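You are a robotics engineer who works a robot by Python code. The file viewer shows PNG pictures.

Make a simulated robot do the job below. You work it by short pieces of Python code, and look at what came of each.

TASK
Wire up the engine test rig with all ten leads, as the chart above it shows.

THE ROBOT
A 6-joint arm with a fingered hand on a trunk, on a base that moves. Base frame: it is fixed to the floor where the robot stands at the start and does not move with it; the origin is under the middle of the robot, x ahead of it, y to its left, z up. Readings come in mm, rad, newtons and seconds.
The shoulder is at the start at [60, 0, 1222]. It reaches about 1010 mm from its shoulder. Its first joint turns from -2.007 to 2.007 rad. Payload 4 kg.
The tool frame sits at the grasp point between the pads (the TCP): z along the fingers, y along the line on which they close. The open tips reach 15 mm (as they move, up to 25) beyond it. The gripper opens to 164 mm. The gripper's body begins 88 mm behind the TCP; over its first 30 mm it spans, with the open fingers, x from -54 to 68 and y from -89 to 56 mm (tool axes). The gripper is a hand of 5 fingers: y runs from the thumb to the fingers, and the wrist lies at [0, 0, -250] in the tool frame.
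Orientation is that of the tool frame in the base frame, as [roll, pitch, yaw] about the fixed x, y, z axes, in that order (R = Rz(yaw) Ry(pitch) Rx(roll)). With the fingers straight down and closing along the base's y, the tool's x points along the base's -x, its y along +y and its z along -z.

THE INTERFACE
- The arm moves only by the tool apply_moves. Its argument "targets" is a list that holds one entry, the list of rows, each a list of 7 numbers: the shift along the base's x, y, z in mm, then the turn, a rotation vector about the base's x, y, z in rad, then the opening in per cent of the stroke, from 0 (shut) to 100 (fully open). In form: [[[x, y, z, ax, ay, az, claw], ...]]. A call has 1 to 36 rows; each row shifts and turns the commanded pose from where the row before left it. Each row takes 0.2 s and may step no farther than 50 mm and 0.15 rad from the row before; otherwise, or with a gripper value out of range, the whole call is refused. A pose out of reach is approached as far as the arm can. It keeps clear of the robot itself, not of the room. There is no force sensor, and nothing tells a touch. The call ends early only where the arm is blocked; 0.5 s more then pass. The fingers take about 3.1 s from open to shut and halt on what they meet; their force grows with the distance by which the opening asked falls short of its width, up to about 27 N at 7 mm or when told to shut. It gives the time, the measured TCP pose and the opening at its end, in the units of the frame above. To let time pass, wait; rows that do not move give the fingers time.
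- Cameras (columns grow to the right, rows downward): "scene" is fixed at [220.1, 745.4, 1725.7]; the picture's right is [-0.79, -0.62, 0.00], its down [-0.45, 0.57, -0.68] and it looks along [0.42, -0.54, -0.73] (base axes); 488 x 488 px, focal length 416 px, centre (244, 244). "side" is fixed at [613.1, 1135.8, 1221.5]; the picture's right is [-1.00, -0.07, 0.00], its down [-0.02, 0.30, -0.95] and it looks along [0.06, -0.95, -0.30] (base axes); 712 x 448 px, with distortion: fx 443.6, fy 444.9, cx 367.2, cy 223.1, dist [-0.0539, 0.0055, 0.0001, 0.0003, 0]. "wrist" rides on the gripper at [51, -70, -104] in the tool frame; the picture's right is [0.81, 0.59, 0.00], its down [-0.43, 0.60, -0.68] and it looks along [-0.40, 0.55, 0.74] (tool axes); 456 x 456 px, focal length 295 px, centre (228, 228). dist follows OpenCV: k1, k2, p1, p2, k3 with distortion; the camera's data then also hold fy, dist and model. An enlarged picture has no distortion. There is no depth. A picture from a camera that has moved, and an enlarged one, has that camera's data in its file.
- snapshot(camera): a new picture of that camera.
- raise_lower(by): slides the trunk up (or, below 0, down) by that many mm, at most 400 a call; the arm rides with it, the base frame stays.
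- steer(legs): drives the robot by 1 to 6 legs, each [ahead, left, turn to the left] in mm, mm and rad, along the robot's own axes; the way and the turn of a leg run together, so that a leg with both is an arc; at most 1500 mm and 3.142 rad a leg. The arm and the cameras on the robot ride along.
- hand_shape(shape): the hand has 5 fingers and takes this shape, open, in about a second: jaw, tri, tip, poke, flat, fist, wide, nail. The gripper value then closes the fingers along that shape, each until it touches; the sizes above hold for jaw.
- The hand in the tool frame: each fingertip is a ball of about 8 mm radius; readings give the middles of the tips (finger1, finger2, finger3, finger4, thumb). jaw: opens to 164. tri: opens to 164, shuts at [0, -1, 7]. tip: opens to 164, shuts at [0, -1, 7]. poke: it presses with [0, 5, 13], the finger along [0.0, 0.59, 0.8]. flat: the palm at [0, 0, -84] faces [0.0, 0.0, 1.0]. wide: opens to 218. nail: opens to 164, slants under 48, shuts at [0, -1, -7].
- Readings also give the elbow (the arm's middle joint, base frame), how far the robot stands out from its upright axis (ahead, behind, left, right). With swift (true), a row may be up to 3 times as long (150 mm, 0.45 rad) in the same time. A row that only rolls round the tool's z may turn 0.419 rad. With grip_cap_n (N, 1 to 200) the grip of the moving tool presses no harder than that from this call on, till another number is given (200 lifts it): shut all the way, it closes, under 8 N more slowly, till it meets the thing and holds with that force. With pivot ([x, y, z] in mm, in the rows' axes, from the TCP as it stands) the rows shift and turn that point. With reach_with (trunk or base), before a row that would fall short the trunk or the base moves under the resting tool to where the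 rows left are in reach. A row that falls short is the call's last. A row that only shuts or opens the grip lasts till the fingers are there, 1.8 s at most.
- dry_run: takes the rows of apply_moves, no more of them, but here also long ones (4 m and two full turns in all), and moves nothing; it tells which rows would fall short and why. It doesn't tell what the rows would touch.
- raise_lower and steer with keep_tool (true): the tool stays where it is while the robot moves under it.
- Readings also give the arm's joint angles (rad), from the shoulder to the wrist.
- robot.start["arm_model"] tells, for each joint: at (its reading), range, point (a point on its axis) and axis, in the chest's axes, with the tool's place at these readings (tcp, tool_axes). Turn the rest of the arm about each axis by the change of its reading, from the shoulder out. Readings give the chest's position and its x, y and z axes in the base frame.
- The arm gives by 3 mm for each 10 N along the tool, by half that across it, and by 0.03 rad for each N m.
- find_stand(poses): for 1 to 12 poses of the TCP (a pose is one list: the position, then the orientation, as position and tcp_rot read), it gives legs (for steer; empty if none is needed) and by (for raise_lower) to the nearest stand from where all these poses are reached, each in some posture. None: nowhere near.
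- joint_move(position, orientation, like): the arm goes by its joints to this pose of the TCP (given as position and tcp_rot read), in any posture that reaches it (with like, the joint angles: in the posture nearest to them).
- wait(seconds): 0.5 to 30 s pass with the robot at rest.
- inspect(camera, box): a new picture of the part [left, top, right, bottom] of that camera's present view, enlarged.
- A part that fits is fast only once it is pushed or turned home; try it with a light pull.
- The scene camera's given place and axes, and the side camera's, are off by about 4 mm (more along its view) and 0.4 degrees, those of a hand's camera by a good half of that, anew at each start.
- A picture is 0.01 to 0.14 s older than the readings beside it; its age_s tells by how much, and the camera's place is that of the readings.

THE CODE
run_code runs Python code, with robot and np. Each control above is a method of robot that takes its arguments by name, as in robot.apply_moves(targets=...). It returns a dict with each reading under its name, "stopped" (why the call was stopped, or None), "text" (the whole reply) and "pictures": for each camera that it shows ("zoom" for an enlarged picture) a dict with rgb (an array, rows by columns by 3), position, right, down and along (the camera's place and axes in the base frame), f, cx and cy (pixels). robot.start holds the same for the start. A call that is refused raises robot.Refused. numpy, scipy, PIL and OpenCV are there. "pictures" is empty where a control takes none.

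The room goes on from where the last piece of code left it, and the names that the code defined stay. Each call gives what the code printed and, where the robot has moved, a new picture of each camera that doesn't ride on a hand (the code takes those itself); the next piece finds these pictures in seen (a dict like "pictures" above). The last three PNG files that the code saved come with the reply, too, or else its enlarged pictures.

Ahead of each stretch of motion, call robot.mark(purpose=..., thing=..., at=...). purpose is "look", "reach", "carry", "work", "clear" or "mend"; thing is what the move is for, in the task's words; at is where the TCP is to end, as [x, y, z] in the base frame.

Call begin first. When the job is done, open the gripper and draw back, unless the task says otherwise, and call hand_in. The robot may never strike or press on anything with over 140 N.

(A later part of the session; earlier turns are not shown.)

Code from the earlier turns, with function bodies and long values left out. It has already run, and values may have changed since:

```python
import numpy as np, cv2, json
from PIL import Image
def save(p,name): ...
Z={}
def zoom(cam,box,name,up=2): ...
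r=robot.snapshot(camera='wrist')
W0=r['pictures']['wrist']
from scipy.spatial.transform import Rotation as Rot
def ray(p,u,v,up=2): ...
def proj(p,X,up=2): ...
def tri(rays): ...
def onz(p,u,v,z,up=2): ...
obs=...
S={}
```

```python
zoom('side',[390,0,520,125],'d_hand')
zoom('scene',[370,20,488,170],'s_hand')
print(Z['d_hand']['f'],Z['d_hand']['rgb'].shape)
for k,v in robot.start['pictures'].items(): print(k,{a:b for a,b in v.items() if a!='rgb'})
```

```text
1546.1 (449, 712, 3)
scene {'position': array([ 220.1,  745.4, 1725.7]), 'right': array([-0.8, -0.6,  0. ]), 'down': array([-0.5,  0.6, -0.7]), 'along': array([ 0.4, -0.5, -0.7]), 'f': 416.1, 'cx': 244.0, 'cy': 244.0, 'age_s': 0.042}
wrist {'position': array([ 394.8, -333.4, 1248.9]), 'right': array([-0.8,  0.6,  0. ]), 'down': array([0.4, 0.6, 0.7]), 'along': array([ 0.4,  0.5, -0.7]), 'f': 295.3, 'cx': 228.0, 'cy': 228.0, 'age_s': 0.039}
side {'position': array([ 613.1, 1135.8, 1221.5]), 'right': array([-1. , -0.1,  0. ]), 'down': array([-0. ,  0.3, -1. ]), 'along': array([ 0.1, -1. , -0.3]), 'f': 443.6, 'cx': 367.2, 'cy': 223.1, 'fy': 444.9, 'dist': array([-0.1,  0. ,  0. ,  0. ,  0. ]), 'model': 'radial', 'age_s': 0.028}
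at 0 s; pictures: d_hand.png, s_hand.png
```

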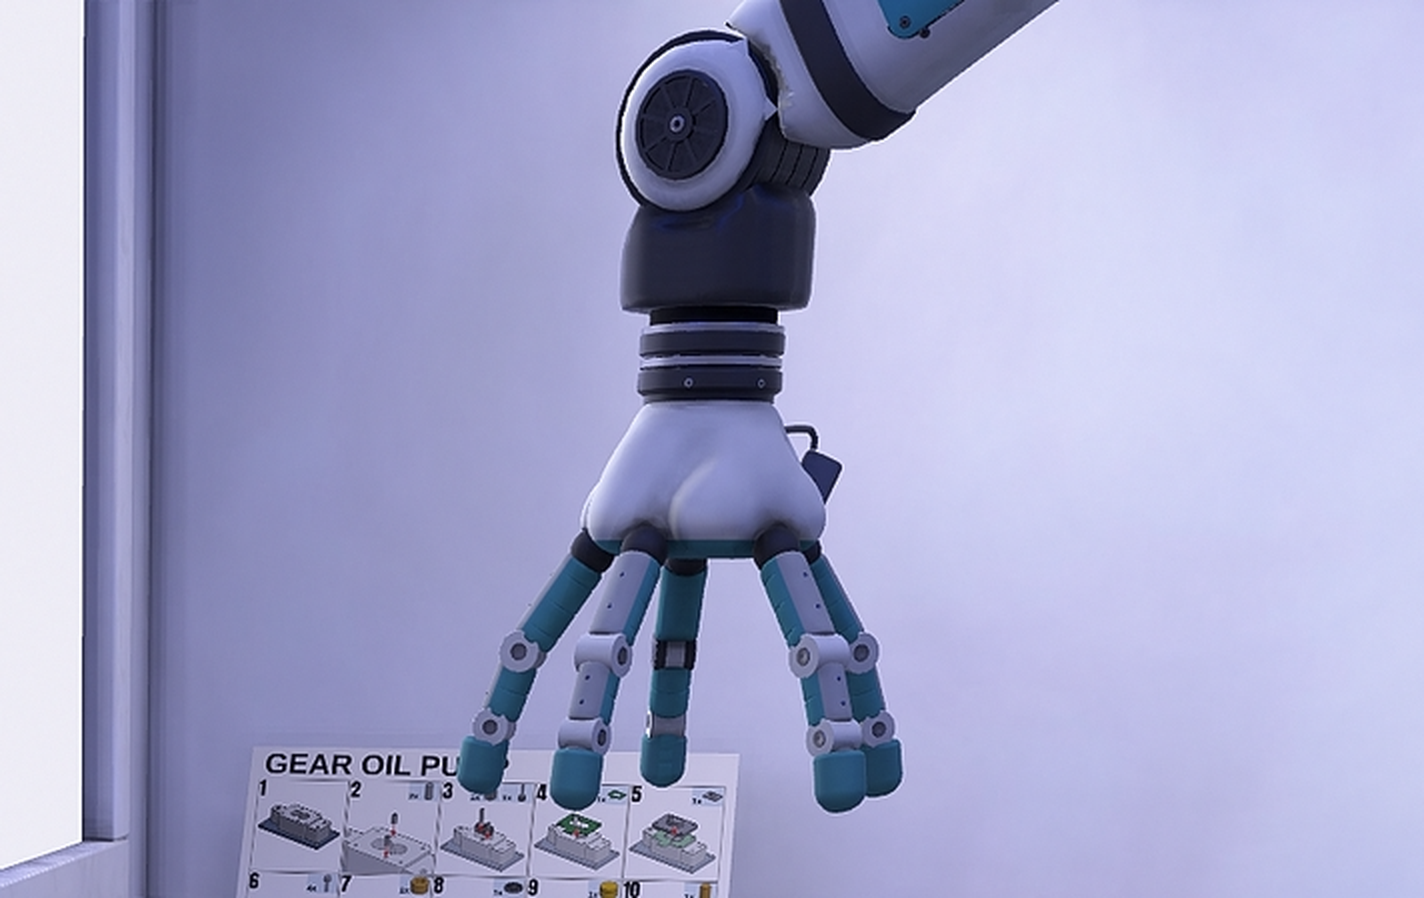

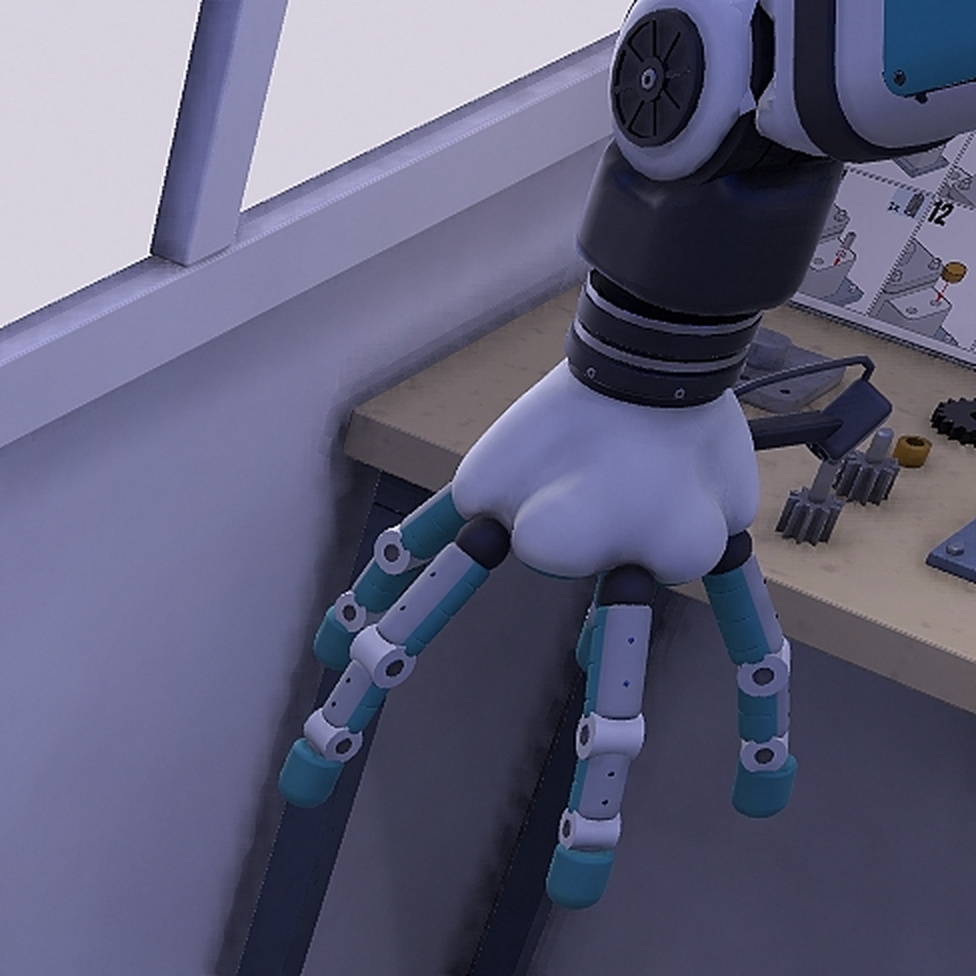

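```python
def T(*o): 
    X,e=tri([ray(Z[n],u,v) for n,u,v in o]); return X,e
# flat plug (blue, third lead, left end): top corners
c1=T(('s_left',65,633),('d_left',273,735)); c2=T(('s_left',97,677),('d_left',362,742)); c3=T(('s_left',151,572),('d_left',316,633)); c4=T(('s_left',183,615),('d_left',400,642))
c5=T(('s_left',104,688),('d_left',360,797))
for c in(c1,c2,c3,c4,c5): print(c)
print('w',np.linalg.norm(c1[0]-c2[0]),'l',np.linalg.norm(c1[0]-c3[0]))
print('nose top corners',T(('s_left',42,671),('d_left',274,787)),T(('s_left',60,693),('d_left',327,791)),T(('s_left',65,700),('d_left',327,818)))
print('relief end',T(('s_left',199,573),('d_left',376,620)))
print('round tip',T(('s_left',516,786),('d_left',980,598)),'round cone end',T(('s_left',667,656),('d_left',999,428)))
print('table corner far right',T(('s_right',1040,455),('d_right',1359,184)))
print('tab bolt',T(('s_unit',94,640),('w_eng',565,318)))
print('coil bottom corner',T(('s_coil',280,826),('d_dist',1138,245)))
print('unit bottom corner',T(('s_unit',212,699),('d_unit',651,685)))
print('unit top corner',T(('s_unit',216,613),('d_unit',648,517)))
print('label corners: dist',T(('s_dist',261,594),('d_dist',584,498)),'spark',T(('s_eng',121,517),('d_eng',360,499)),'inj',T(('s_eng',245,725),('d_eng',663,737)),'coil',T(('s_coil',276,689),('d_unit',359,774)))
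for k in ['U3','U1','U4','U2','UT','I4','I3','S4']: print(k,proj(Z['w_unit'],S[k]))
```

```text
(array([699.7, 678.1, 815.5]), [0.3, 0.3])
(array([680. , 680.4, 816.4]), [1.1, 1.1])
(array([694.6, 646.9, 815.4]), [1.1, 1.1])
(array([675.1, 649.3, 815.6]), [1.8, 1.8])
(array([681.3, 680.5, 802.8]), [0.4, 0.4])
w 19.901242412389838 l 31.64942552131144
nose top corners (array([697.3, 690.4, 813. ]), [0.8, 0.8]) (array([686.3, 691.2, 813.6]), [0.6, 0.6]) (array([686.5, 691.2, 806.8]), [0.5, 0.5])
relief end (array([683. , 636.7, 811.5]), [0.7, 0.7])
round tip (array([547.4, 618.3, 810.5]), [0.0, 0.0]) round cone end (array([537.3, 558.6, 813.5]), [0.4, 0.4])
table corner far right (array([ 367.6, -247.6,  817. ]), [8.7, 8.7])
tab bolt (array([753.9, 112.6, 832. ]), [0.7, 0.7])
coil bottom corner (array([756.3, 270. , 806.9]), [1.4, 1.4])
unit bottom corner (array([727. ,  90.8, 806.9]), [0.9, 0.9])
unit top corner (array([727.1,  89.5, 844.4]), [1.2, 1.2])
label corners: dist (array([816.7, 521. , 873.5]), [1.5, 1.5]) spark (array([965.3, 321. , 916. ]), [0.9, 0.9]) inj (array([893.8, 337.4, 866.5]), [0.7, 0.7]) coil (array([761.4, 260.4, 855. ]), [1.4, 1.4])
U3 [226.9 359.2]
U1 [315.5 449.8]
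U4 [395.5 530.4]
U2 [470.2 605.5]
UT [538.7 673.9]
I4 [267.8 795.9]
I3 [399.1 898.2]
S4 [ 75.1 931.9]
at 0 s; pictures: none, as the robot has not moved
```

```python
from scipy.optimize import least_squares
def Rm(rpy): return Rot.from_euler('xyz',rpy).as_matrix()
cur=dict(robot.start)
def pose(r): return np.array(r['position'],float),Rm(r['tcp_rot'])
for n in Z:
    Z[n]['cam']={'s':'scene','d':'side','w':'wrist'}[n[0]]; Z[n]['pose']=pose(cur); Z[n]['tips']=np.array(cur['fingertips'])
CAL={c:np.zeros(6) for c in('scene','side','wrist')}
def cp(p,cal=None):
    "calibrated camera"
    cal=CAL if cal is None else cal
    c=cal[p['cam']]
    M=np.stack([p['right'],p['down'],p['along']],1)
    M2=M@Rot.from_rotvec(c[:3]).as_matrix()
    return dict(position=p['position']+M@c[3:],right=M2[:,0],down=M2[:,1],along=M2[:,2],f=p['f'],cx=p['cx'],cy=p['cy'])
for k,uv in dict(U3=(191,311),U1=(283,406),U4=(366,492),U2=(442,569),UT=(512,641),I4=(241,766),I3=(375,871),S4=(44,901)).items(): obs[k].append(('w_unit',)+uv)
for k,uv in dict(S4=(115,489),S3=(223,558),S2=(316,619),S1=(395,671),I2=(439,532),B=(689,638),C=(763,623),D=(793,653),M=(742,654),A=(722,667)).items(): obs[k].append(('w_eng',)+uv)
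obs['lab3a']=[('s_unit',670,288),('w_unit',329,259),('d_unit',841,236)]
obs['lab3b']=[('s_unit',712,258),('w_unit',289,211),('d_unit',856,209)]
obs['labTa']=[('s_unit',239,575),('w_unit',626,598),('d_unit',640,484)]
obs['r4tip']=[('s_right',901,553),('w_right',754,80)]
obs['r2tip']=[('s_right',773,471),('w_right',568,178)]
obs['r4end']=[('s_right',803,641),('w_right',823,287),('d_right',1255,305)]
obs['r2end']=[('s_right',674,557),('w_right',649,368),('d_right',1037,291)]
obs['b1end']=[('s_right',306,339),('w_right',217,601),('d_right',405,263)]
obs['lb3end']=[('s_left',199,573),('d_left',376,620)]
obs['lb3c']=[('s_left',97,677),('d_left',362,742)]
obs['lr3end']=[('s_left',667,656),('d_left',999,428)]
# hand observations: (image, point in tool frame, u, v, sigma mm)
tp=np.array(cur['fingertips'])
tp=np.array([[85.6,-27.8,7],[52.9,72.8,7],[-52.9,72.8,7],[-85.6,-27.8,7],[0,-90,7]])
dz=np.array([0,0,8.])
hobs=[('d_hand',tp[3]+dz,480,797,1.5),('d_hand',tp[2]+dz,575,810,1.5),('d_hand',tp[4]+dz,662,787,1.5),('d_hand',tp[1]+dz,839,812,1.5),('d_hand',tp[0]+dz,879,797,1.5),
('s_hand',tp[3],335,648,2),('s_hand',tp[2],304,783,2),('s_hand',tp[1],574,883,2),('s_hand',tp[0],761,793,2),
('w_eng',tp[2],587,400,1.0)]
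groups=[['A','B','C','D'],['S1','S2','S3','S4'],['I1','I2','I3','I4'],['UT','U1','U2','U3','U4','lab_none'][:5],['lab3a','lab3b','labTa'],['r4end','r2end','lr3end']]
fobs={}  # features fixed on the tool, place unknown
def BA(verbose=True):
    keys=list(obs); fk=list(fobs)
    X0=[tri([ray(cp(Z[n]),u,v) for n,u,v in obs[k]])[0] for k in keys]
    F0=[]
    for k in fk:
        rr=[]
        for n,u,v in fobs[k]:
            o,d=ray(cp(Z[n]),u,v);P,R=Z[n]['pose'];rr.append((R.T@(o-P),R.T@d))
        F0.append(tri(rr)[0])
    x0=np.concatenate([CAL['scene'],CAL['side'],CAL['wrist']]+X0+F0)
    def res(x,lab=False):
        cal=dict(scene=x[:6],side=x[6:12],wrist=x[12:18]);out=[];L=[]
        C={}
        def cam(n):
            if n not in C: C[n]=cp(Z[n],cal)
            return C[n]
        def e(n,X,u,v):
            c=cam(n); return (proj(c,X)-[u,v])/(2*c['f'])*((X-c['position'])@c['along'])
        for c,s in(('scene',1),('side',1),('wrist',.55)):
            out+=list(cal[c]/(s*np.array([.005,.005,.005,3,3,6])))
        P={k:x[18+3*i:21+3*i] for i,k in enumerate(keys)}
        Fp={k:x[18+3*len(keys)+3*i:21+3*len(keys)+3*i] for i,k in enumerate(fk)}
        for k in keys:
            for n,u,v in obs[k]:
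                ee=e(n,P[k],u,v); out+=list(ee/(0.4 if Z[n]['cam']!='wrist' else 0.7));L.append((k,n,ee))
        for k in fk:
            for n,u,v in fobs[k]:
                p,R=Z[n]['pose']; ee=e(n,p+R@Fp[k],u,v); out+=list(ee/0.6);L.append((k,n,ee))
        for n,q,u,v,s in hobs:
            p,R=Z[n]['pose']; ee=e(n,p+R@q,u,v); out+=list(ee/s);L.append(('hand',n,ee))
        for g in groups:
            z=np.array([P[k][2] for k in g]); out+=list((z-z.mean())/0.4)
        return (P,Fp,L,cal) if lab else np.array(out)
    s=least_squares(res,x0,loss='soft_l1',x_scale='jac')
    P,Fp,L,cal=res(s.x,True)
    for c in cal: CAL[c]=cal[c].copy(); print(c,np.round(np.degrees(cal[c][:3]),2).tolist(),cal[c][3:])
    S.update(P)
    cov=np.linalg.inv(s.jac.T@s.jac); i=keys.index('CT'); print('sd CT',np.sqrt(np.diag(cov))[18+3*i:21+3*i])
    if verbose:
        for k in keys[:20]: print(k,P[k],end='; ')
        print()
        for k in Fp: print(k,Fp[k])
        for k,n,ee in L:
            if np.abs(ee).max()>1.0: print('  res',k,n,ee)
    return Fp
BA()
```

```text
scene [0.03, 0.15, 0.0] [ 0.9 -1.7  0.1]
side [-0.15, 0.11, -0.05] [-0.5  0.8  5. ]
wrist [-0.11, 0.02, -0.23] [2.7 2.4 3.2]
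sd CT [1.6 2.  1.5]
A [877.3 472.3 882.1]; B [868.5 416.3 882. ]; C [812.7 425.3 882.1]; D [821.5 481.  882. ]; M [845.1 448.6 888.1]; S1 [1009.   271.5  918.5]; S2 [994.8 183.2 918.6]; S3 [980.8  94.7 918.5]; S4 [966.4   6.1 918.5]; I1 [924.2 284.6 882.3]; I2 [909.9 195.9 882.3]; I3 [895.9 108.  882.4]; I4 [882.1  19.4 882.5]; HT [798.8 233.6 870.5]; CT [791.  186.2 866.5]; UT [771.2  48.3 854.5]; U2 [763.9   0.7 854.4]; U4 [756.6 -46.5 854.5]; U1 [749.1 -93.4 854.5]; U3 [ 741.4 -140.4  854.5]; 
  res lab3a w_unit [ 1.  -0.4]
  res hand d_hand [ 1.  -1.1]
  res hand d_hand [-1.5 -0.1]
  res hand d_hand [-2.5 -0.3]
  res hand s_hand [2.3 1.1]
  res hand s_hand [1.6 0.8]
  res hand s_hand [-2.3  0.9]
at 0 s; pictures: none, as the robot has not moved
```

```python
def shot(cam,X,half=45,name=None,up=2,show=False):
    "enlarged picture round world point X, half = half width in mm (at most 6x zoom)"
    global cur
    if cam=='wrist':
        P,R=pose(cur); b=dict(position=P+R@WC['position'],right=R@WC['right'],down=R@WC['down'],along=R@WC['along'],f=WC['f'],cx=WC['cx'],cy=WC['cy']); Wd,H=456,456
    else:
        b=dict(robot.start['pictures'][cam]); H,Wd=b['rgb'].shape[:2]
    b['cam']=cam; c=cp(b); uv=proj(c,X,1); dep=(np.array(X)-c['position'])@c['along']
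    h=max(half*b['f']/dep,H/12); w=h*Wd/H
    h=min(h,H/2);w=min(w,Wd/2)
    u=np.clip(uv[0],w,Wd-w);v=np.clip(uv[1],h,H-h)
    r=robot.inspect(camera=cam,box=[int(round(u-w)),int(round(v-h)),int(round(u+w)),int(round(v+h))]); p=r['pictures']['zoom']
    p['cam']=cam;p['pose']=pose(cur);p['tips']=np.array(cur['fingertips'])
    if name: Z[name]=p
    if show: 
        im=Image.fromarray(p['rgb']); im.resize((im.width*up,im.height*up),Image.LANCZOS).save(name+'.png')
    return p
P,R=pose(robot.start); w=robot.start['pictures']['wrist']
WC=dict(position=R.T@(w['position']-P),right=R.T@w['right'],down=R.T@w['down'],along=R.T@w['along'],f=w['f'],cx=w['cx'],cy=w['cy'])
def score(rgb,col):
    f=rgb.astype(float)+4;r,g,b=f[...,0],f[...,1],f[...,2]
    if col=='blue': return (b-r)/(b+r)-0.42
    if col=='red': return (r-g)/(r+g)-0.25
    if col=='yellow': return (r-b)/(r+b)-0.12
    if col=='black': return (75-f.mean(-1))/150
def boxpts(Wd,L,Tk,b=1.2):
    pts=[]
    for sx in(-1,1):
        for sy in(-1,1):
            for sz in(-1,1):
                for k in range(3):
                    h=np.array([Wd/2,Tk/2,L/2])-b; h[k]+=b; pts.append(h*[sx,sy,sz])
    return np.array(pts)
def blob(p,col,uv,op):
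    s=cv2.resize(score(p['rgb'],col),None,fx=2,fy=2,interpolation=cv2.INTER_CUBIC)
    m=(s>0).astype(np.uint8); m=cv2.morphologyEx(m,cv2.MORPH_CLOSE,np.ones((5,5),np.uint8))
    if op>1: m=cv2.morphologyEx(m,cv2.MORPH_OPEN,cv2.getStructuringElement(cv2.MORPH_ELLIPSE,(op,op)))
    n,l,st,ce=cv2.connectedComponentsWithStats(m)
    i=1+np.argmin([np.linalg.norm(ce[j]-uv)+(1e4 if st[j,4]<300 else 0) for j in range(1,n)])
    ys,xs=np.nonzero(l==i); return cv2.convexHull(np.stack([xs,ys],1).astype(np.float32))[:,0]+0.5
ang=np.linspace(0,2*np.pi,48,endpoint=False);DIRS=np.stack([np.cos(ang),np.sin(ang)])
def flatR(yaw):
    a=np.array([np.cos(yaw),np.sin(yaw),0]);n=np.array([0,0,-1.]);return np.stack([np.cross(n,a),n,a],1)  # x width, y down (thickness), z nose
flat0={'Yl':('yellow',onz(cp(Z['s_dist']),815,575,810)),'B1l':('blue',onz(cp(Z['s_left']),512,160,810)),'B2l':('blue',onz(cp(Z['s_left']),355,365,810)),'B3l':('blue',onz(cp(Z['s_left']),125,625,810)),'B4l':('blue',onz(cp(Z['s_left']),368,510,810)),
'Yr':('yellow',onz(cp(Z['s_unit']),465,638,810)),'B1r':('blue',onz(cp(Z['s_right']),353,297,810)),'B2r':('blue',onz(cp(Z['s_right']),258,455,810)),'B3r':('blue',onz(cp(Z['s_right']),112,648,810)),'B4r':('blue',onz(cp(Z['s_right']),317,563,810))}
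PL={}
for k,(col,X) in flat0.items():
    X=X-[0,0,5]; ims=[shot(c,X,40) for c in('scene','side')]
    cs=[cp(p) for p in ims]; sc=[2*c['f']/((X-c['position'])@c['along']) for c in cs]
    H=[blob(p,col,proj(c,X),int(s*5)|1) for p,c,s in zip(ims,cs,sc)]
    def res(x):
        pts=boxpts(*x[4:7])@flatR(x[3]).T+x[:3]
        return np.concatenate([((proj(c,pts)@DIRS).max(0)-(h@DIRS).max(0))/s for c,h,s in zip(cs,H,sc)])
    s=least_squares(res,list(X)+[1.41 if k[-1]=='l' else 1.41-np.pi,22,32,15],loss='soft_l1',f_scale=.3)
    print(k,s.x[:3],round(np.degrees(s.x[3]),1),s.x[4:],round(np.std(s.fun),2)); PL[k]=(s.x[:3],s.x[3])
```

```text
Yl [748.  405.9 807.2] 80.0 [19.4 32.3 13.2] 1.07
B1l [713.4 456.  807. ] 81.6 [19.5 32.1 12.7] 1.08
B2l [697.2 549.7 807.1] 81.5 [19.5 32.  12.4] 0.96
B3l [687.9 660.4 806.9] 81.3 [19.3 31.9 12.7] 0.91
B4l [653.2 582.6 807.6] 82.0 [19.7 32.3 10.9] 0.83
Yr [676.9  20.6 806.9] -99.5 [19.5 32.2 12.9] 0.79
B1r [ 611.7 -187.6  805.7] -99.1 [18.5 31.6 13.7] 0.54
B2r [596.2 -93.7 806.1] -98.5 [18.6 32.  13.4] 0.52
B3r [586.4  18.  806.9] -97.3 [19.  32.7 12.1] 0.57
B4r [552.  -60.7 805.9] -99.4 [18.5 31.8 14.1] 0.64
at 0 s; pictures: 039_zoom.png, 040_zoom.png, 041_zoom.png
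```

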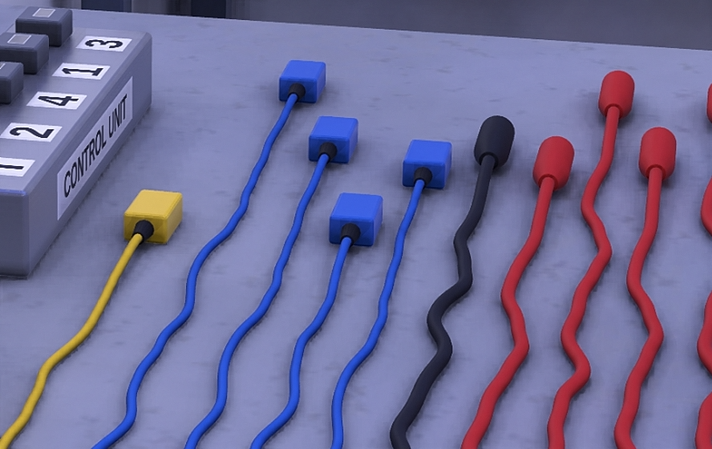

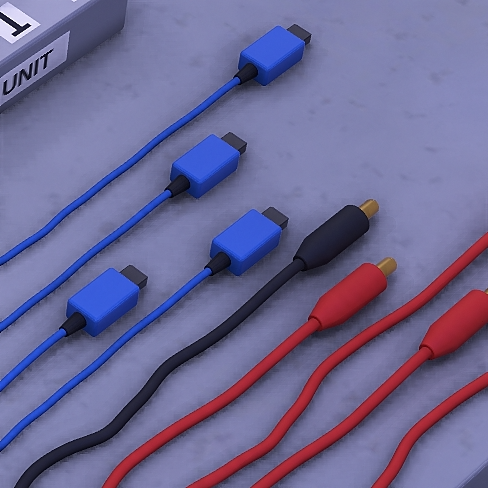

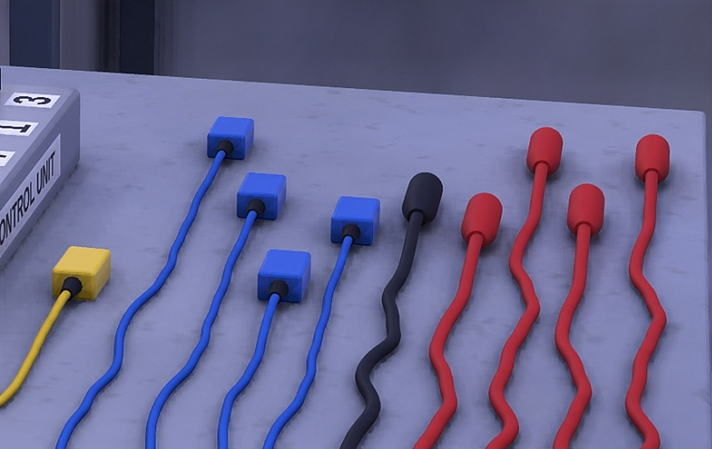

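```python
def overlay(p,polys,name,crop=None,up=2):
    im=cv2.resize(p['rgb'],None,fx=up,fy=up,interpolation=cv2.INTER_CUBIC); c=cp(p)
    for pts,col in polys:
        uv=proj(c,np.atleast_2d(pts),up)-0.5
        if len(uv)==1: cv2.drawMarker(im,tuple(np.round(uv[0]).astype(int)),col,cv2.MARKER_CROSS,10,1)
        else: cv2.polylines(im,[np.round(cv2.convexHull(uv.astype(np.float32))*16).astype(np.int32)],True,col,1,cv2.LINE_AA,4)
    if crop is not None:
        X,h=crop; u,v=proj(c,X,up); s=up*c['f']/((X-c['position'])@c['along']); 
        M=np.array([[1,0,-u+h*s],[0,1,-v+h*s]])*(600/(2*h*s)); im=cv2.warpAffine(im,M,(600,600),flags=cv2.INTER_CUBIC)
    if name: Image.fromarray(im).save(name)
    return im
out=[]
for k in['B1l','B2r']:
    X,yaw=PL[k]; row=[]
    for c in('scene','side'):
        p=shot(c,X,40); row.append(overlay(p,[(boxpts(20,32,14)@flatR(yaw).T+X,(0,255,0))],None,(X,35)))
    out.append(np.hstack(row))
Image.fromarray(np.vstack(out)).save('o.png')
```

```text
at 0 s; pictures: o.png
```

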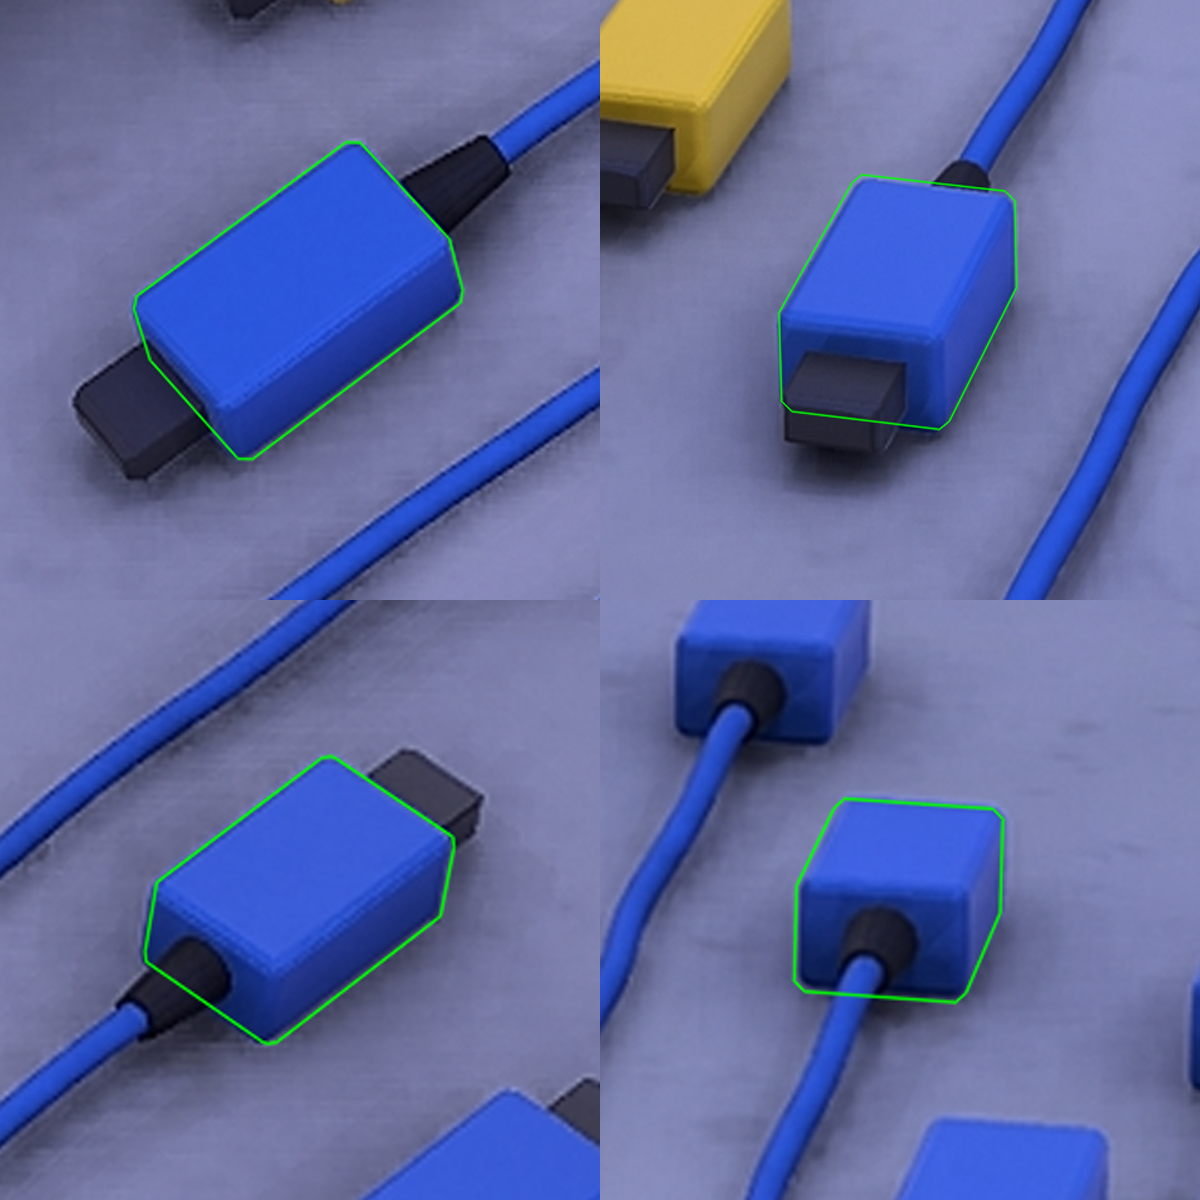

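```python
def T(*o): 
    X,e=tri([ray(cp(Z[n]),u,v) for n,u,v in o]); return X
th=np.linspace(0,2*np.pi,24,endpoint=False)
def ring(r,z): return np.stack([r*np.cos(th),r*np.sin(th),0*th+z],1)
def roundpts(r=9,L=30,Lc=14,r2=4.5): return np.vstack([ring(r,0),ring(r,-L),ring(r2,-L-Lc)])  # origin at the front face
rnd0={'Kl':('black',onz(cp(Z['s_left']),822,250,809)),'R1l':('red',onz(cp(Z['s_left']),385,668,809)),'R2l':('red',onz(cp(Z['s_left']),718,513,809)),'R3l':('red',onz(cp(Z['s_left']),555,755,809)),'R4l':('red',onz(cp(Z['s_left']),816,627,809)),
'Kr':('black',onz(cp(Z['s_right']),478,535,809)),'R1r':('red',onz(cp(Z['s_right']),503,617,809)),'R2r':('red',onz(cp(Z['s_right']),752,491,809)),'R3r':('red',onz(cp(Z['s_right']),659,654,809)),'R4r':('red',onz(cp(Z['s_right']),881,572,809))}
out=[]
for k,(col,X) in rnd0.items():
    y0=1.41 if k[-1]=='l' else 1.41-np.pi
    Xc=X-flatR(y0)[:,2]*18; ims=[shot(c,Xc,40) for c in('scene','side')]
    cs=[cp(p) for p in ims]; sc=[2*c['f']/((X-c['position'])@c['along']) for c in cs]
    H=[blob(p,col,proj(c,Xc),int(s*8.5)|1) for p,c,s in zip(ims,cs,sc)]
    def res(x):
        pts=roundpts(*x[4:7])@flatR(x[3]).T+x[:3]
        return np.concatenate([((proj(c,pts)@DIRS).max(0)-(h@DIRS).max(0))/s for c,h,s in zip(cs,H,sc)])
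    s=least_squares(res,list(X)+[y0,9,30,14],loss='soft_l1',f_scale=.3)
    print(k,s.x[:3],round(np.degrees(s.x[3]),1),s.x[4:],round(np.std(s.fun),2)); PL[k]=(s.x[:3],s.x[3])
    if k in('R3l','R4r'):
        Rr=flatR(s.x[3]); out.append(np.hstack([overlay(p,[(roundpts(9,30,15)@Rr.T+s.x[:3],(0,255,0)),(np.vstack([ring(4,0),ring(4,14)])@Rr.T+s.x[:3],(0,255,255))],None,(Xc,45)) for p in ims]))
Image.fromarray(np.vstack(out)).save('o.png')
for c in('scene','side'):
    p=dict(robot.start['pictures'][c]);p['cam']=c;Z[c+'0']=p
print('chart corners',tri([ray(cp(Z['scene0']),63,218,1),ray(cp(Z['side0']),129,225,1)]),tri([ray(cp(Z['scene0']),219,19,1),ray(cp(Z['side0']),255,30,1)]))
# arm model
AM=robot.start['arm_model']; A_at=np.array(AM['at']);A_pt=np.array(AM['point']);A_ax=np.array(AM['axis']);A_rg=np.array(AM['range']);JI=[0,1,3,4,5,6]
def fk(q,chest):
    R=np.eye(3);t=np.zeros(3);pts=[]
    for i in range(7):
        pts.append(R@A_pt[i]+t+chest)
        if i==2: continue
        a=A_ax[i]/np.linalg.norm(A_ax[i]);Ri=Rot.from_rotvec(a*(q[i]-A_at[i])).as_matrix()
        t=t+R@(A_pt[i]-Ri@A_pt[i]);R=R@Ri
    return R@np.array(AM['tcp'])+t+chest,R@np.array(AM['tool_axes']).T,np.array(pts)
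def ik(P,Rt,q0,chest):
    def f(x):
        q=np.zeros(7);q[JI]=x;p,R,_=fk(q,chest);return np.concatenate([p-P,300*Rot.from_matrix(R@Rt.T).as_rotvec()])
    s=least_squares(f,np.clip(np.array(q0)[JI],A_rg[JI,0]+1e-3,A_rg[JI,1]-1e-3),bounds=(A_rg[JI,0],A_rg[JI,1]));q=np.zeros(7);q[JI]=s.x;return q,np.linalg.norm(s.fun)
print(fk(A_at,np.array([1,-.5,1222]))[0])
```

```text
Kl [596.4 410.8 807.1] 82.2 [ 7.1 40.8  8.9] 2.23
R1l [608.4 614.1 810.1] 80.4 [ 7.3 34.2  8.9] 1.37
R2l [557.7 506.3 810.6] 80.8 [ 7.1 34.2  8.9] 1.57
R3l [544.2 598.6 810.4] 80.9 [ 7.2 33.8  9.1] 1.46
R4l [505.  514.5 810.5] 80.3 [ 7.2 33.3  9.5] 1.51
Kr [ 515.7 -107.   807.8] -97.5 [ 8.3 46.4 14.9] 0.46
R1r [489.7 -78.2 807.3] -99.7 [ 8.4 30.9 15.2] 0.34
R2r [ 448.5 -187.5  807.9] -98.8 [ 8.  37.5  8.8] 0.43
R3r [439.1 -95.4 808.1] -98.4 [ 8.  37.8  8.4] 0.45
R4r [ 395.6 -179.1  807.6] -98.8 [ 8.2 32.9 13.6] 0.38
chart corners (array([1085.9,  410.5,  973. ]), [0.2, 0.2]) (array([ 992.1, -128.1, 1341.3]), [5.6, 5.6])
[ 446.  -263.9 1147.5]
at 0 s; pictures: o.png
```

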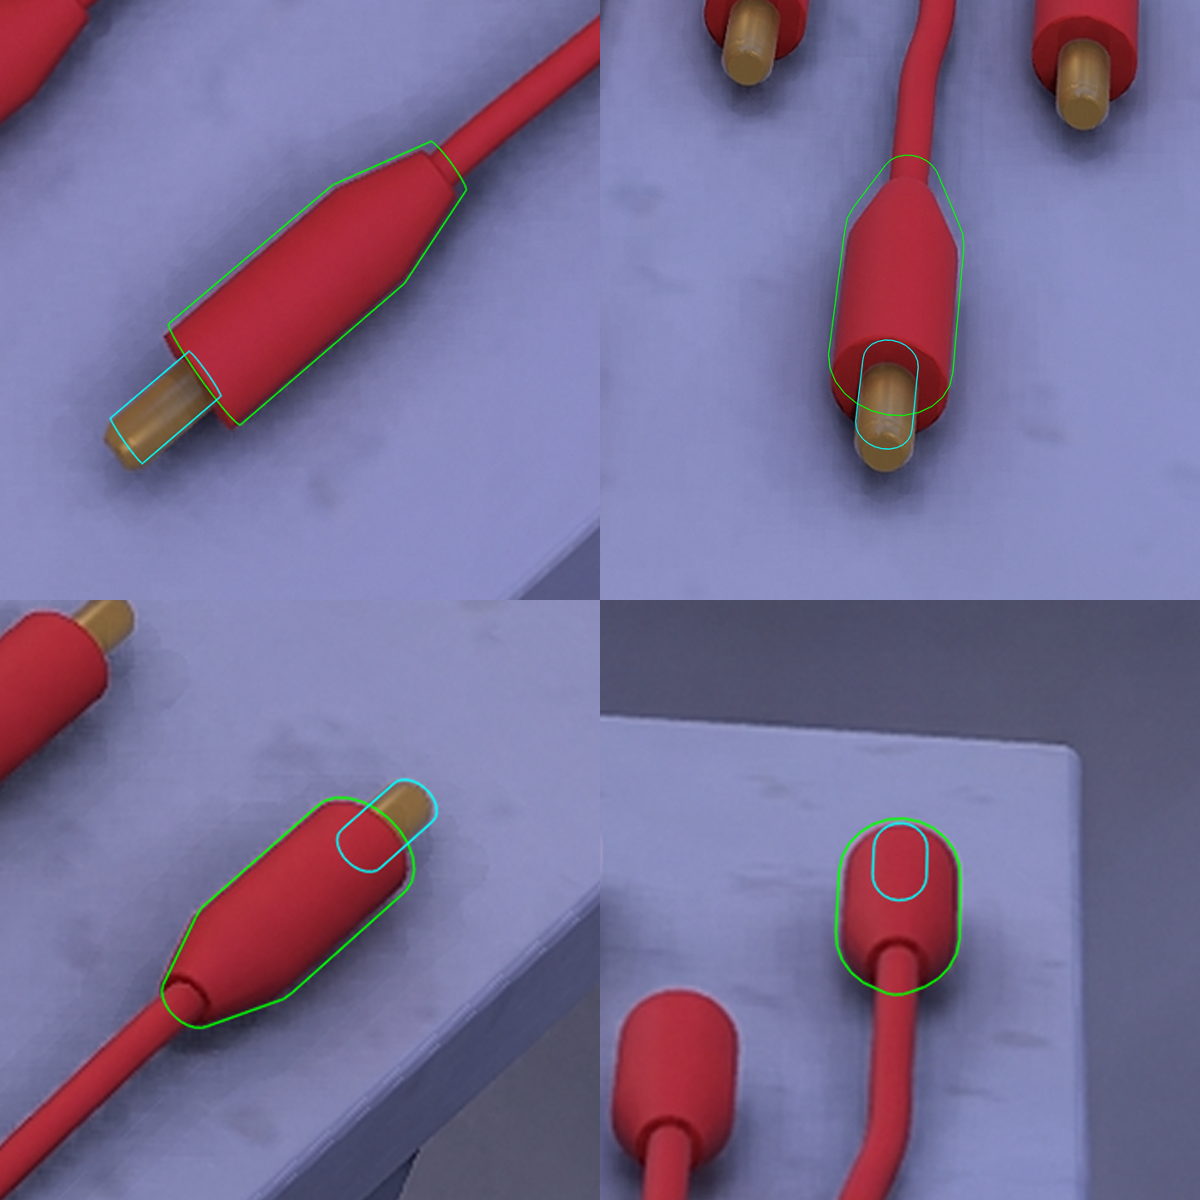

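```python
d=np.mean([S['S1']-S['S4'],S['I1']-S['I4'],S['UT']-S['U3']],0);d[2]=0
U=d/np.linalg.norm(d); Wv=np.array([U[1],-U[0],0]); UP=np.array([0,0,1.]); print('rig yaw',np.degrees(np.arctan2(Wv[1],Wv[0])))
def wu(X): return np.array([X@Wv,X@U,X[2]])
def xyz(w,u,z): return w*Wv+u*U+z*UP
print({k:wu(S[k]).round(1).tolist() for k in list(S)[:20]})
print({k:wu(v[0]).round(0).tolist() for k,v in PL.items()})
def toolR(a,n,th):
    "a: plug axis (to the nose), n: plug's underside normal; th: angle between fingers and plug axis"
    z=np.cos(th)*a+np.sin(th)*n; y=-np.sin(th)*a+np.cos(th)*n
    return np.stack([np.cross(y,z),y,z],1)
TH=np.radians(35);PIN=np.array([0,24.7,7])
poses={}
for k,(X,yaw) in PL.items():
    Rp=flatR(yaw);Rt=toolR(Rp[:,2],Rp[:,1],TH);poses[k]=(X-Rt@PIN,Rt)
for k in list(S)[:20]:
    Rt=toolR(-UP,Wv,TH);poses[k]=(S[k]+25*UP-Rt@PIN,Rt)
Rrig=np.stack([Wv,U,UP],1)
for w0,u0,h in[(60,280,1222),(100,280,1222),(100,280,1320),(100,280,1120),(140,280,1222),(60,280,1320)]:
    qs=[];es=[]
    for k,(P,Rt) in poses.items():
        Pl=Rrig.T@P-[w0,u0,0];Rl=Rrig.T@Rt
        best=None
        for q4,q7 in[(0,0),(1,-1),(-1,1)]:
            q,e=ik(Pl,Rl,[0,.5,0,1.6,q4,.7,q7],np.array([0,0,h]))
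            if best is None or e<best[1]-.01: best=(q,e)
            if e<.01:break
        qs.append(best[0]);es.append(best[1])
    qs=np.array(qs);print(w0,u0,h,[k for k,e in zip(poses,es) if e>.1]);print('   ',qs.min(0).round(2).tolist(),qs.max(0).round(2).tolist(),'min|q5|',np.abs(qs[:,5]).min().round(2))
zoom('side',[440,60,712,448],'d_robot',1)
```

```text
rig yaw -9.03509617008988
{'A': [792.2, 604.2, 882.1], 'B': [792.3, 547.5, 882.0], 'C': [735.8, 547.6, 882.1], 'D': [735.8, 604.0, 882.0], 'M': [764.2, 575.7, 888.1], 'S1': [953.8, 426.6, 918.5], 'S2': [953.7, 337.2, 918.6], 'S3': [953.7, 247.5, 918.5], 'S4': [953.5, 157.8, 918.5], 'I1': [868.0, 426.2, 882.3], 'I2': [867.9, 336.4, 882.3], 'I3': [867.8, 247.3, 882.4], 'I4': [868.1, 157.7, 882.5], 'HT': [752.2, 356.2, 870.5], 'CT': [752.0, 308.1, 866.5], 'UT': [754.0, 168.9, 854.5], 'U2': [754.3, 120.7, 854.4], 'U4': [754.5, 72.9, 854.5], 'U1': [754.5, 25.4, 854.5], 'U3': [754.3, -22.2, 854.5]}
{'Yl': [675.0, 518.0, 807.0], 'B1l': [633.0, 562.0, 807.0], 'B2l': [602.0, 652.0, 807.0], 'B3l': [576.0, 760.0, 807.0], 'B4l': [554.0, 678.0, 808.0], 'Yr': [665.0, 127.0, 807.0], 'B1r': [634.0, -89.0, 806.0], 'B2r': [604.0, 1.0, 806.0], 'B3r': [576.0, 110.0, 807.0], 'B4r': [555.0, 27.0, 806.0], 'Kl': [525.0, 499.0, 807.0], 'R1l': [504.0, 702.0, 810.0], 'R2l': [471.0, 588.0, 811.0], 'R3l': [443.0, 677.0, 810.0], 'R4l': [418.0, 587.0, 811.0], 'Kr': [526.0, -25.0, 808.0], 'R1r': [496.0, -0.0, 807.0], 'R2r': [472.0, -115.0, 808.0], 'R3r': [449.0, -25.0, 808.0], 'R4r': [419.0, -115.0, 808.0]}
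60 280 1222 []
    [-0.62, 0.78, 0.0, 1.09, -2.16, -0.26, -2.14] [0.59, 1.18, 0.0, 2.25, 2.09, 1.06, 2.07] min|q5| 0.05
100 280 1222 []
    [-0.67, 0.72, 0.0, 1.31, -2.27, -0.31, -2.36] [0.65, 1.13, 0.0, 2.34, 2.2, 1.05, 2.28] min|q5| 0.05
100 280 1320 []
    [-0.67, 0.99, 0.0, 1.2, -2.3, -0.44, -2.48] [0.65, 1.38, 0.0, 2.11, 2.24, 1.09, 2.41] min|q5| 0.09
100 280 1120 []
    [-0.67, 0.46, 0.0, 1.33, -2.17, -0.1, -2.28] [0.65, 0.87, 0.0, 2.51, 2.09, 1.07, 2.29] min|q5| 0.1
140 280 1222 []
    [-0.72, 0.68, 0.0, 1.49, -2.38, -0.38, -2.36] [0.74, 1.08, 0.0, 2.42, 2.31, 1.11, 2.44] min|q5| 0.11
60 280 1320 []
    [-0.63, 1.03, 0.0, 0.97, -2.2, -0.35, -1.34] [0.59, 1.44, 0.0, 2.03, 2.14, 1.05, 2.45] min|q5| 0.07
at 0 s; pictures: d_robot.png
```

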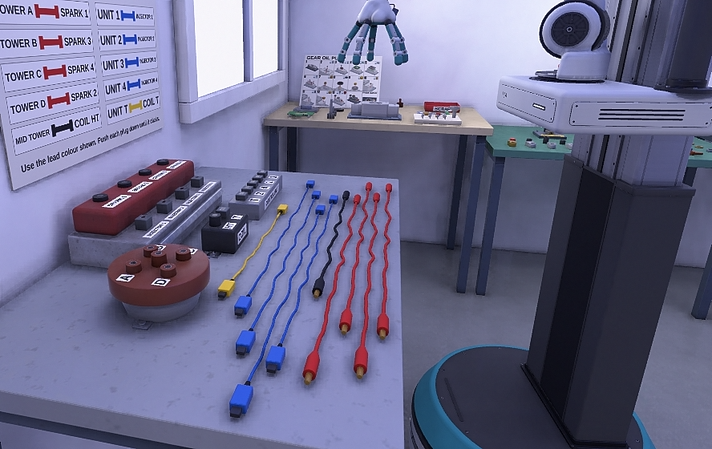

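```python
for w0,u0,h in[(60,280,1040),(20,280,1040),(60,280,980),(20,280,980),(40,280,1000)]:
    qs=[];es=[]
    for k,(P,Rt) in poses.items():
        Pl=Rrig.T@P-[w0,u0,0];Rl=Rrig.T@Rt
        best=None
        for q4,q7 in[(0,0),(1,-1),(-1,1)]:
            q,e=ik(Pl,Rl,[0,.5,0,1.6,q4,.7,q7],np.array([0,0,h]))
            if best is None or e<best[1]-.01: best=(q,e)
            if e<.01:break
        qs.append(best[0]);es.append(best[1])
    qs=np.array(qs);print(w0,u0,h,[k for k,e in zip(poses,es) if e>.1]);print('   ',qs.min(0).round(2).tolist(),qs.max(0).round(2).tolist(),'min|q5|',np.abs(qs[:,5]).min().round(2))
    if (w0,h)==(40,1000):
        for k,q in zip(poses,qs): print(k,q.round(2).tolist())
c=cp(Z['d_robot'])
for uv in[(497,80),(500,112),(585,182),(528,365)]:
    o,d=ray(c,*uv,1)
    print(uv,[ (o+d*(y-o[1])/d[1]).round(0).tolist() for y in(-100,0,100)])
print('table front edge',wu(onz(cp(Z['d_left']),1215,600,800)),wu(onz(cp(Z['d_right']),1359,184,800)),'left edge',wu(onz(cp(Z['d_left']),100,860,800)))
```

```text
60 280 1040 []
    [-0.62, 0.36, 0.0, 1.08, -1.9, 0.15, -1.24] [0.59, 0.85, 0.0, 2.48, 1.83, 1.15, 1.23] min|q5| 0.15
20 280 1040 []
    [-0.58, 0.43, 0.0, 0.79, -1.8, 0.19, -1.11] [0.54, 1.01, 0.0, 2.37, 1.73, 1.18, 1.11] min|q5| 0.19
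60 280 980 []
    [-0.62, 0.17, 0.0, 1.0, -1.75, 0.28, -1.07] [0.59, 0.8, 0.0, 2.5, 1.68, 1.2, 1.08] min|q5| 0.28
20 280 980 []
    [-0.58, 0.25, 0.0, 0.68, -1.66, 0.32, -1.01] [0.54, 0.99, 0.0, 2.39, 1.6, 1.23, 1.04] min|q5| 0.32
40 280 1000 []
    [-0.6, 0.27, 0.0, 0.9, -1.75, 0.26, -1.07] [0.56, 0.9, 0.0, 2.44, 1.69, 1.19, 1.07] min|q5| 0.26
Yl [-0.07, 0.73, 0.0, 1.64, 1.17, 1.09, 0.9]
B1l [-0.16, 0.67, 0.0, 1.76, 1.23, 1.03, 0.86]
B2l [-0.34, 0.65, 0.0, 1.79, 1.35, 0.92, 0.88]
B3l [-0.54, 0.69, 0.0, 1.71, 1.46, 0.79, 0.96]
B4l [-0.41, 0.58, 0.0, 1.91, 1.45, 0.87, 0.82]
Yr [-0.08, 0.72, 0.0, 1.66, -1.07, 1.19, -0.83]
B1r [0.31, 0.71, 0.0, 1.69, -1.31, 0.94, -0.93]
B2r [0.16, 0.6, 0.0, 1.88, -1.28, 1.0, -0.8]
B3r [-0.06, 0.53, 0.0, 2.01, -1.17, 1.09, -0.69]
B4r [0.12, 0.51, 0.0, 2.05, -1.29, 1.01, -0.7]
Kl [-0.05, 0.45, 0.0, 2.15, 1.25, 1.04, 0.64]
R1l [-0.51, 0.5, 0.0, 2.05, 1.59, 0.79, 0.75]
R2l [-0.29, 0.37, 0.0, 2.28, 1.49, 0.91, 0.61]
R3l [-0.53, 0.38, 0.0, 2.25, 1.69, 0.79, 0.63]
R4l [-0.34, 0.27, 0.0, 2.44, 1.59, 0.88, 0.53]
Kr [0.25, 0.46, 0.0, 2.13, -1.43, 0.92, -0.69]
R1r [0.21, 0.41, 0.0, 2.22, -1.4, 0.95, -0.63]
R2r [0.49, 0.43, 0.0, 2.18, -1.63, 0.81, -0.67]
R3r [0.3, 0.33, 0.0, 2.35, -1.54, 0.89, -0.57]
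R4r [0.56, 0.35, 0.0, 2.32, -1.75, 0.78, -0.57]
A [-0.55, 0.64, 0.0, 1.42, -0.55, 0.62, 0.93]
B [-0.47, 0.57, 0.0, 1.54, -0.53, 0.54, 0.86]
C [-0.52, 0.44, 0.0, 1.74, -0.63, 0.5, 1.01]
D [-0.6, 0.52, 0.0, 1.62, -0.64, 0.58, 1.07]
M [-0.54, 0.53, 0.0, 1.58, -0.58, 0.56, 0.96]
S1 [-0.21, 0.9, 0.0, 0.9, -0.17, 0.76, 0.3]
S2 [-0.08, 0.84, 0.0, 0.99, -0.07, 0.7, 0.12]
S3 [0.05, 0.84, 0.0, 1.0, 0.04, 0.7, -0.07]
S4 [0.18, 0.87, 0.0, 0.93, 0.15, 0.74, -0.26]
I1 [-0.24, 0.65, 0.0, 1.41, -0.28, 0.5, 0.45]
I2 [-0.09, 0.61, 0.0, 1.48, -0.12, 0.45, 0.19]
I3 [0.05, 0.6, 0.0, 1.49, 0.07, 0.45, -0.11]
I4 [0.2, 0.63, 0.0, 1.44, 0.25, 0.49, -0.38]
HT [-0.16, 0.34, 0.0, 1.92, -0.32, 0.29, 0.43]
CT [-0.06, 0.34, 0.0, 1.94, -0.13, 0.26, 0.17]
UT [0.22, 0.39, 0.0, 1.9, 0.47, 0.28, -0.64]
U2 [0.32, 0.42, 0.0, 1.85, 0.58, 0.33, -0.81]
U4 [0.4, 0.46, 0.0, 1.79, 0.63, 0.39, -0.93]
U1 [0.48, 0.51, 0.0, 1.72, 0.66, 0.45, -1.01]
U3 [0.55, 0.56, 0.0, 1.62, 0.66, 0.51, -1.07]
Traceback (most recent call last):
  File "code14", line 14, in <module>
    c=cp(Z['d_robot'])
  File "code9", line 11, in cp
    c=cal[p['cam']]
          ~^^^^^^^
KeyError: 'cam'
at 0 s; pictures: none, as the robot has not moved
```

```python
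Z['d_robot']['cam']='side'
c=cp(Z['d_robot'])
for uv in[(497,80),(500,112),(585,182),(528,365)]:
    o,d=ray(c,*uv,1)
    print(uv,[ (o+d*(y-o[1])/d[1]).round(0).tolist() for y in(-100,0,100)])
print('table front edge',wu(onz(cp(Z['d_left']),1215,600,800)),wu(onz(cp(Z['d_right']),1359,184,800)),'left edge',wu(onz(cp(Z['d_left']),100,860,800)))
```

```text
(497, 80) [[172.0, -100.0, 1104.0], [208.0, 0.0, 1113.0], [244.0, 100.0, 1123.0]]
(500, 112) [[155.0, -100.0, 1028.0], [192.0, 0.0, 1043.0], [229.0, 100.0, 1059.0]]
(585, 182) [[-77.0, -100.0, 854.0], [-21.0, 0.0, 884.0], [35.0, 100.0, 914.0]]
(528, 365) [[-22.0, -100.0, 305.0], [30.0, 0.0, 379.0], [82.0, 100.0, 453.0]]
table front edge [390.5 672.9 800. ] [ 392.2 -215.1  800. ] left edge [612.7 804.4 800. ]
at 0 s; pictures: none, as the robot has not moved
```

```python
def upd(r):
    global cur
    cur={k:v for k,v in r.items() if k!='pictures'}
    if r.get('stopped'): print('STOPPED',r['stopped'])
    return r
def st(): print('t',cur['t'],'pos',cur['position'],'rot',cur['tcp_rot'],'w',cur['gripper_width'],'\n tips',cur['fingertips'],'\n q',cur['joint angles'])
robot.mark(purpose='reach',thing='yellow lead, right plug',at=poses['Yr'][0].round(0).tolist())
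upd(robot.steer(legs=[[82,268,0]])); st()
upd(robot.raise_lower(by=-205)); st()
upd(robot.hand_shape(shape='tri')); print(cur['text'])
```

```text
t 2.4 pos [528.8, 5.5, 1146.9] rot [3.141, -0.001, 3.14] w 163.9 
 tips [[84.2, -27.5, 7.3], [53.2, 73.2, 7.2], [-53.4, 72.9, 7.2], [-85.3, -28.4, 7.2], [0.2, -89.6, 6.9]] 
 q [0.599, 0.166, 0.0, 1.923, -0.002, 1.052, -2.168]
t 5.5 pos [529.2, 4.6, 941.9] rot [3.141, -0.001, 3.14] w 163.9 
 tips [[84.2, -27.5, 7.3], [53.2, 73.2, 7.2], [-53.4, 72.9, 7.2], [-85.3, -28.4, 7.2], [0.2, -89.6, 6.9]] 
 q [0.599, 0.166, 0.0, 1.922, 0.0, 1.054, -2.169]
t: 6.4
position: [529.9, 4.5, 941.2]
tcp_rot: [3.141, -0.001, 3.14]
gripper_width: 163.9
shape: tri
fingertips: [[109.5, -34.7, -6.7], [53.2, 73.2, 7.2], [-53.4, 72.9, 7.2], [-109.0, -35.6, -6.8], [0.2, -89.6, 6.9]]
joint angles: [0.597, 0.166, 0.0, 1.923, 0.0, 1.054, -2.168]
elbow: [221.1, 210.1, 1360.5]
trunk travel left (down, up): [-545.0, 445.0]
robot x, y, heading: [78.1, 269.3, 0.001]
stands out: [569.0, 340.0, 312.0, 362.0]
chest position: [84.8, 268.5, 1016.5]
chest axes: [[1.0, -0.0016, -0.0009], [0.0016, 1.0, 0.0], [0.0009, 0.0, 1.0]]
at 6 s; pictures: scene, side
```

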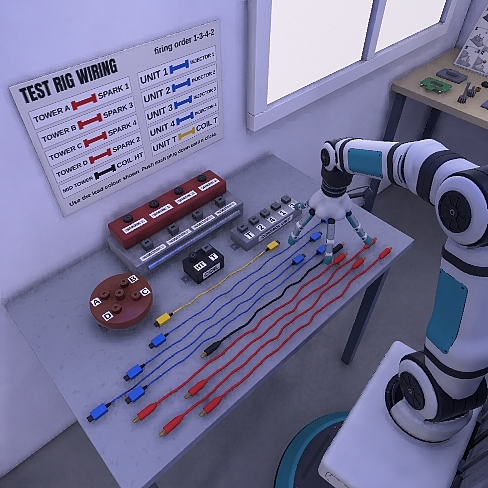

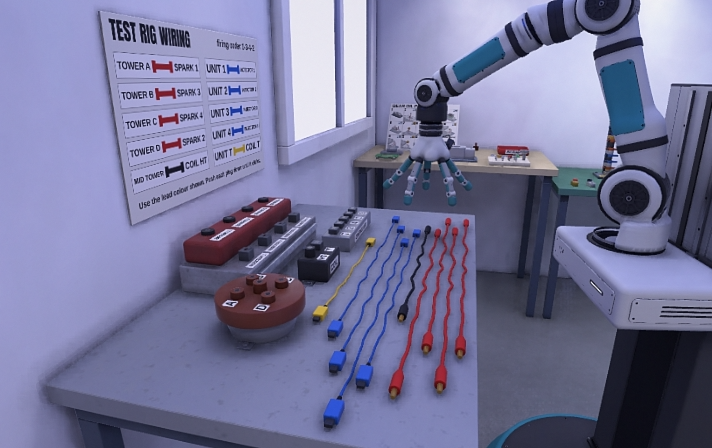

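```python
from scipy.spatial.transform import Slerp
def wsnap(name=None,show=False):
    p=robot.snapshot(camera='wrist')['pictures']['wrist'];p['cam']='wrist';p['pose']=pose(cur);p['tips']=np.array(cur['fingertips'])
    if name: Z[name]=p
    if show: Image.fromarray(p['rgb']).resize((912,912),Image.LANCZOS).save(name+'.png')
    return p
wsnap('w1'); shot('wrist',S['U4'],110,'w1u'); shot('wrist',S['I3'],130,'w1i'); shot('side',np.array(cur['position'])+[0,0,60],120,'d1h'); shot('scene',np.array(cur['position'])+[0,0,60],130,'s1h')
CMD=dict(P=np.array([529.3,4.9,941.5]),R=Rm([np.pi,0,np.pi-0.0005]),g=100.)
def plan(wps,piv=PIN):
    "wps: (point where piv is to be, R, opening, mm per row); gives rows"
    P,R,g=CMD['P'],CMD['R'],CMD['g'];rows=[];path=[]
    for Q1,R1,g1,v in wps:
        Q0=P+R@piv;R1=R if R1 is None else R1;g1=g if g1 is None else g1;Q1=Q0 if Q1 is None else np.array(Q1,float)
        rv=Rot.from_matrix(R1@R.T).as_rotvec();R0=R;g0=g
        n=int(max(1,np.ceil(np.linalg.norm(Q1-Q0)/v-1e-6),np.ceil(np.linalg.norm(rv)/0.135)))
        for i in range(1,n+1):
            Rn=Rot.from_rotvec(rv*i/n).as_matrix()@R0;Pn=Q0+(Q1-Q0)*i/n-Rn@piv;g=g0+(g1-g0)*i/n
            rows.append(list(Pn-P)+list(Rot.from_matrix(Rn@R.T).as_rotvec())+[float(g)]);P,R=Pn,Rn;path.append((P,R,g))
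    return [[float(x) for x in r] for r in rows],path
def run(rows,path,**kw):
    for i in range(0,len(rows),36):
        r=upd(robot.apply_moves(targets=[rows[i:i+36]],**kw))
        CMD['P'],CMD['R'],CMD['g']=path[min(i+35,len(rows)-1)]
        if r.get('stopped'): print(r['text']);break
    P,R=pose(cur);print('t',cur['t'],'err',(P-CMD['P']).round(1),np.degrees(Rot.from_matrix(R@CMD['R'].T).as_rotvec()).round(2).tolist(),'w',cur['gripper_width'])
    return r
def go(wps,piv=PIN,**kw): return run(*plan(wps,piv),**kw)
X,yaw=PL['Yr'];Rp=flatR(yaw);Rt=toolR(Rp[:,2],Rp[:,1],np.radians(38))
Q=X-Rp[:,2]*8;Q[2]=845
rows,path=plan([(Q+[0,0,0],Rt,37,16)])
print(len(rows),robot.dry_run(targets=[rows])['text'])
print([ (wu(P+R@[-109,-35,-7]).round(0).tolist()) for P,R,g in path])
```

```text
11 every row is in reach
fingertips at the last pose, as now bent (base frame): [[566.0, 21.0, 901.0], [631.0, 66.0, 807.0], [735.0, 49.0, 807.0], [781.0, -15.0, 901.0], [666.0, -41.0, 936.0]]
[[648.0, 72.0, 945.0], [660.0, 74.0, 941.0], [673.0, 77.0, 937.0], [686.0, 79.0, 933.0], [698.0, 83.0, 929.0], [711.0, 86.0, 924.0], [724.0, 90.0, 920.0], [736.0, 94.0, 915.0], [749.0, 98.0, 911.0], [761.0, 103.0, 906.0], [774.0, 108.0, 901.0]]
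at 6 s; pictures: scene, side, 073_zoom.png, 074_zoom.png, 075_zoom.png
```

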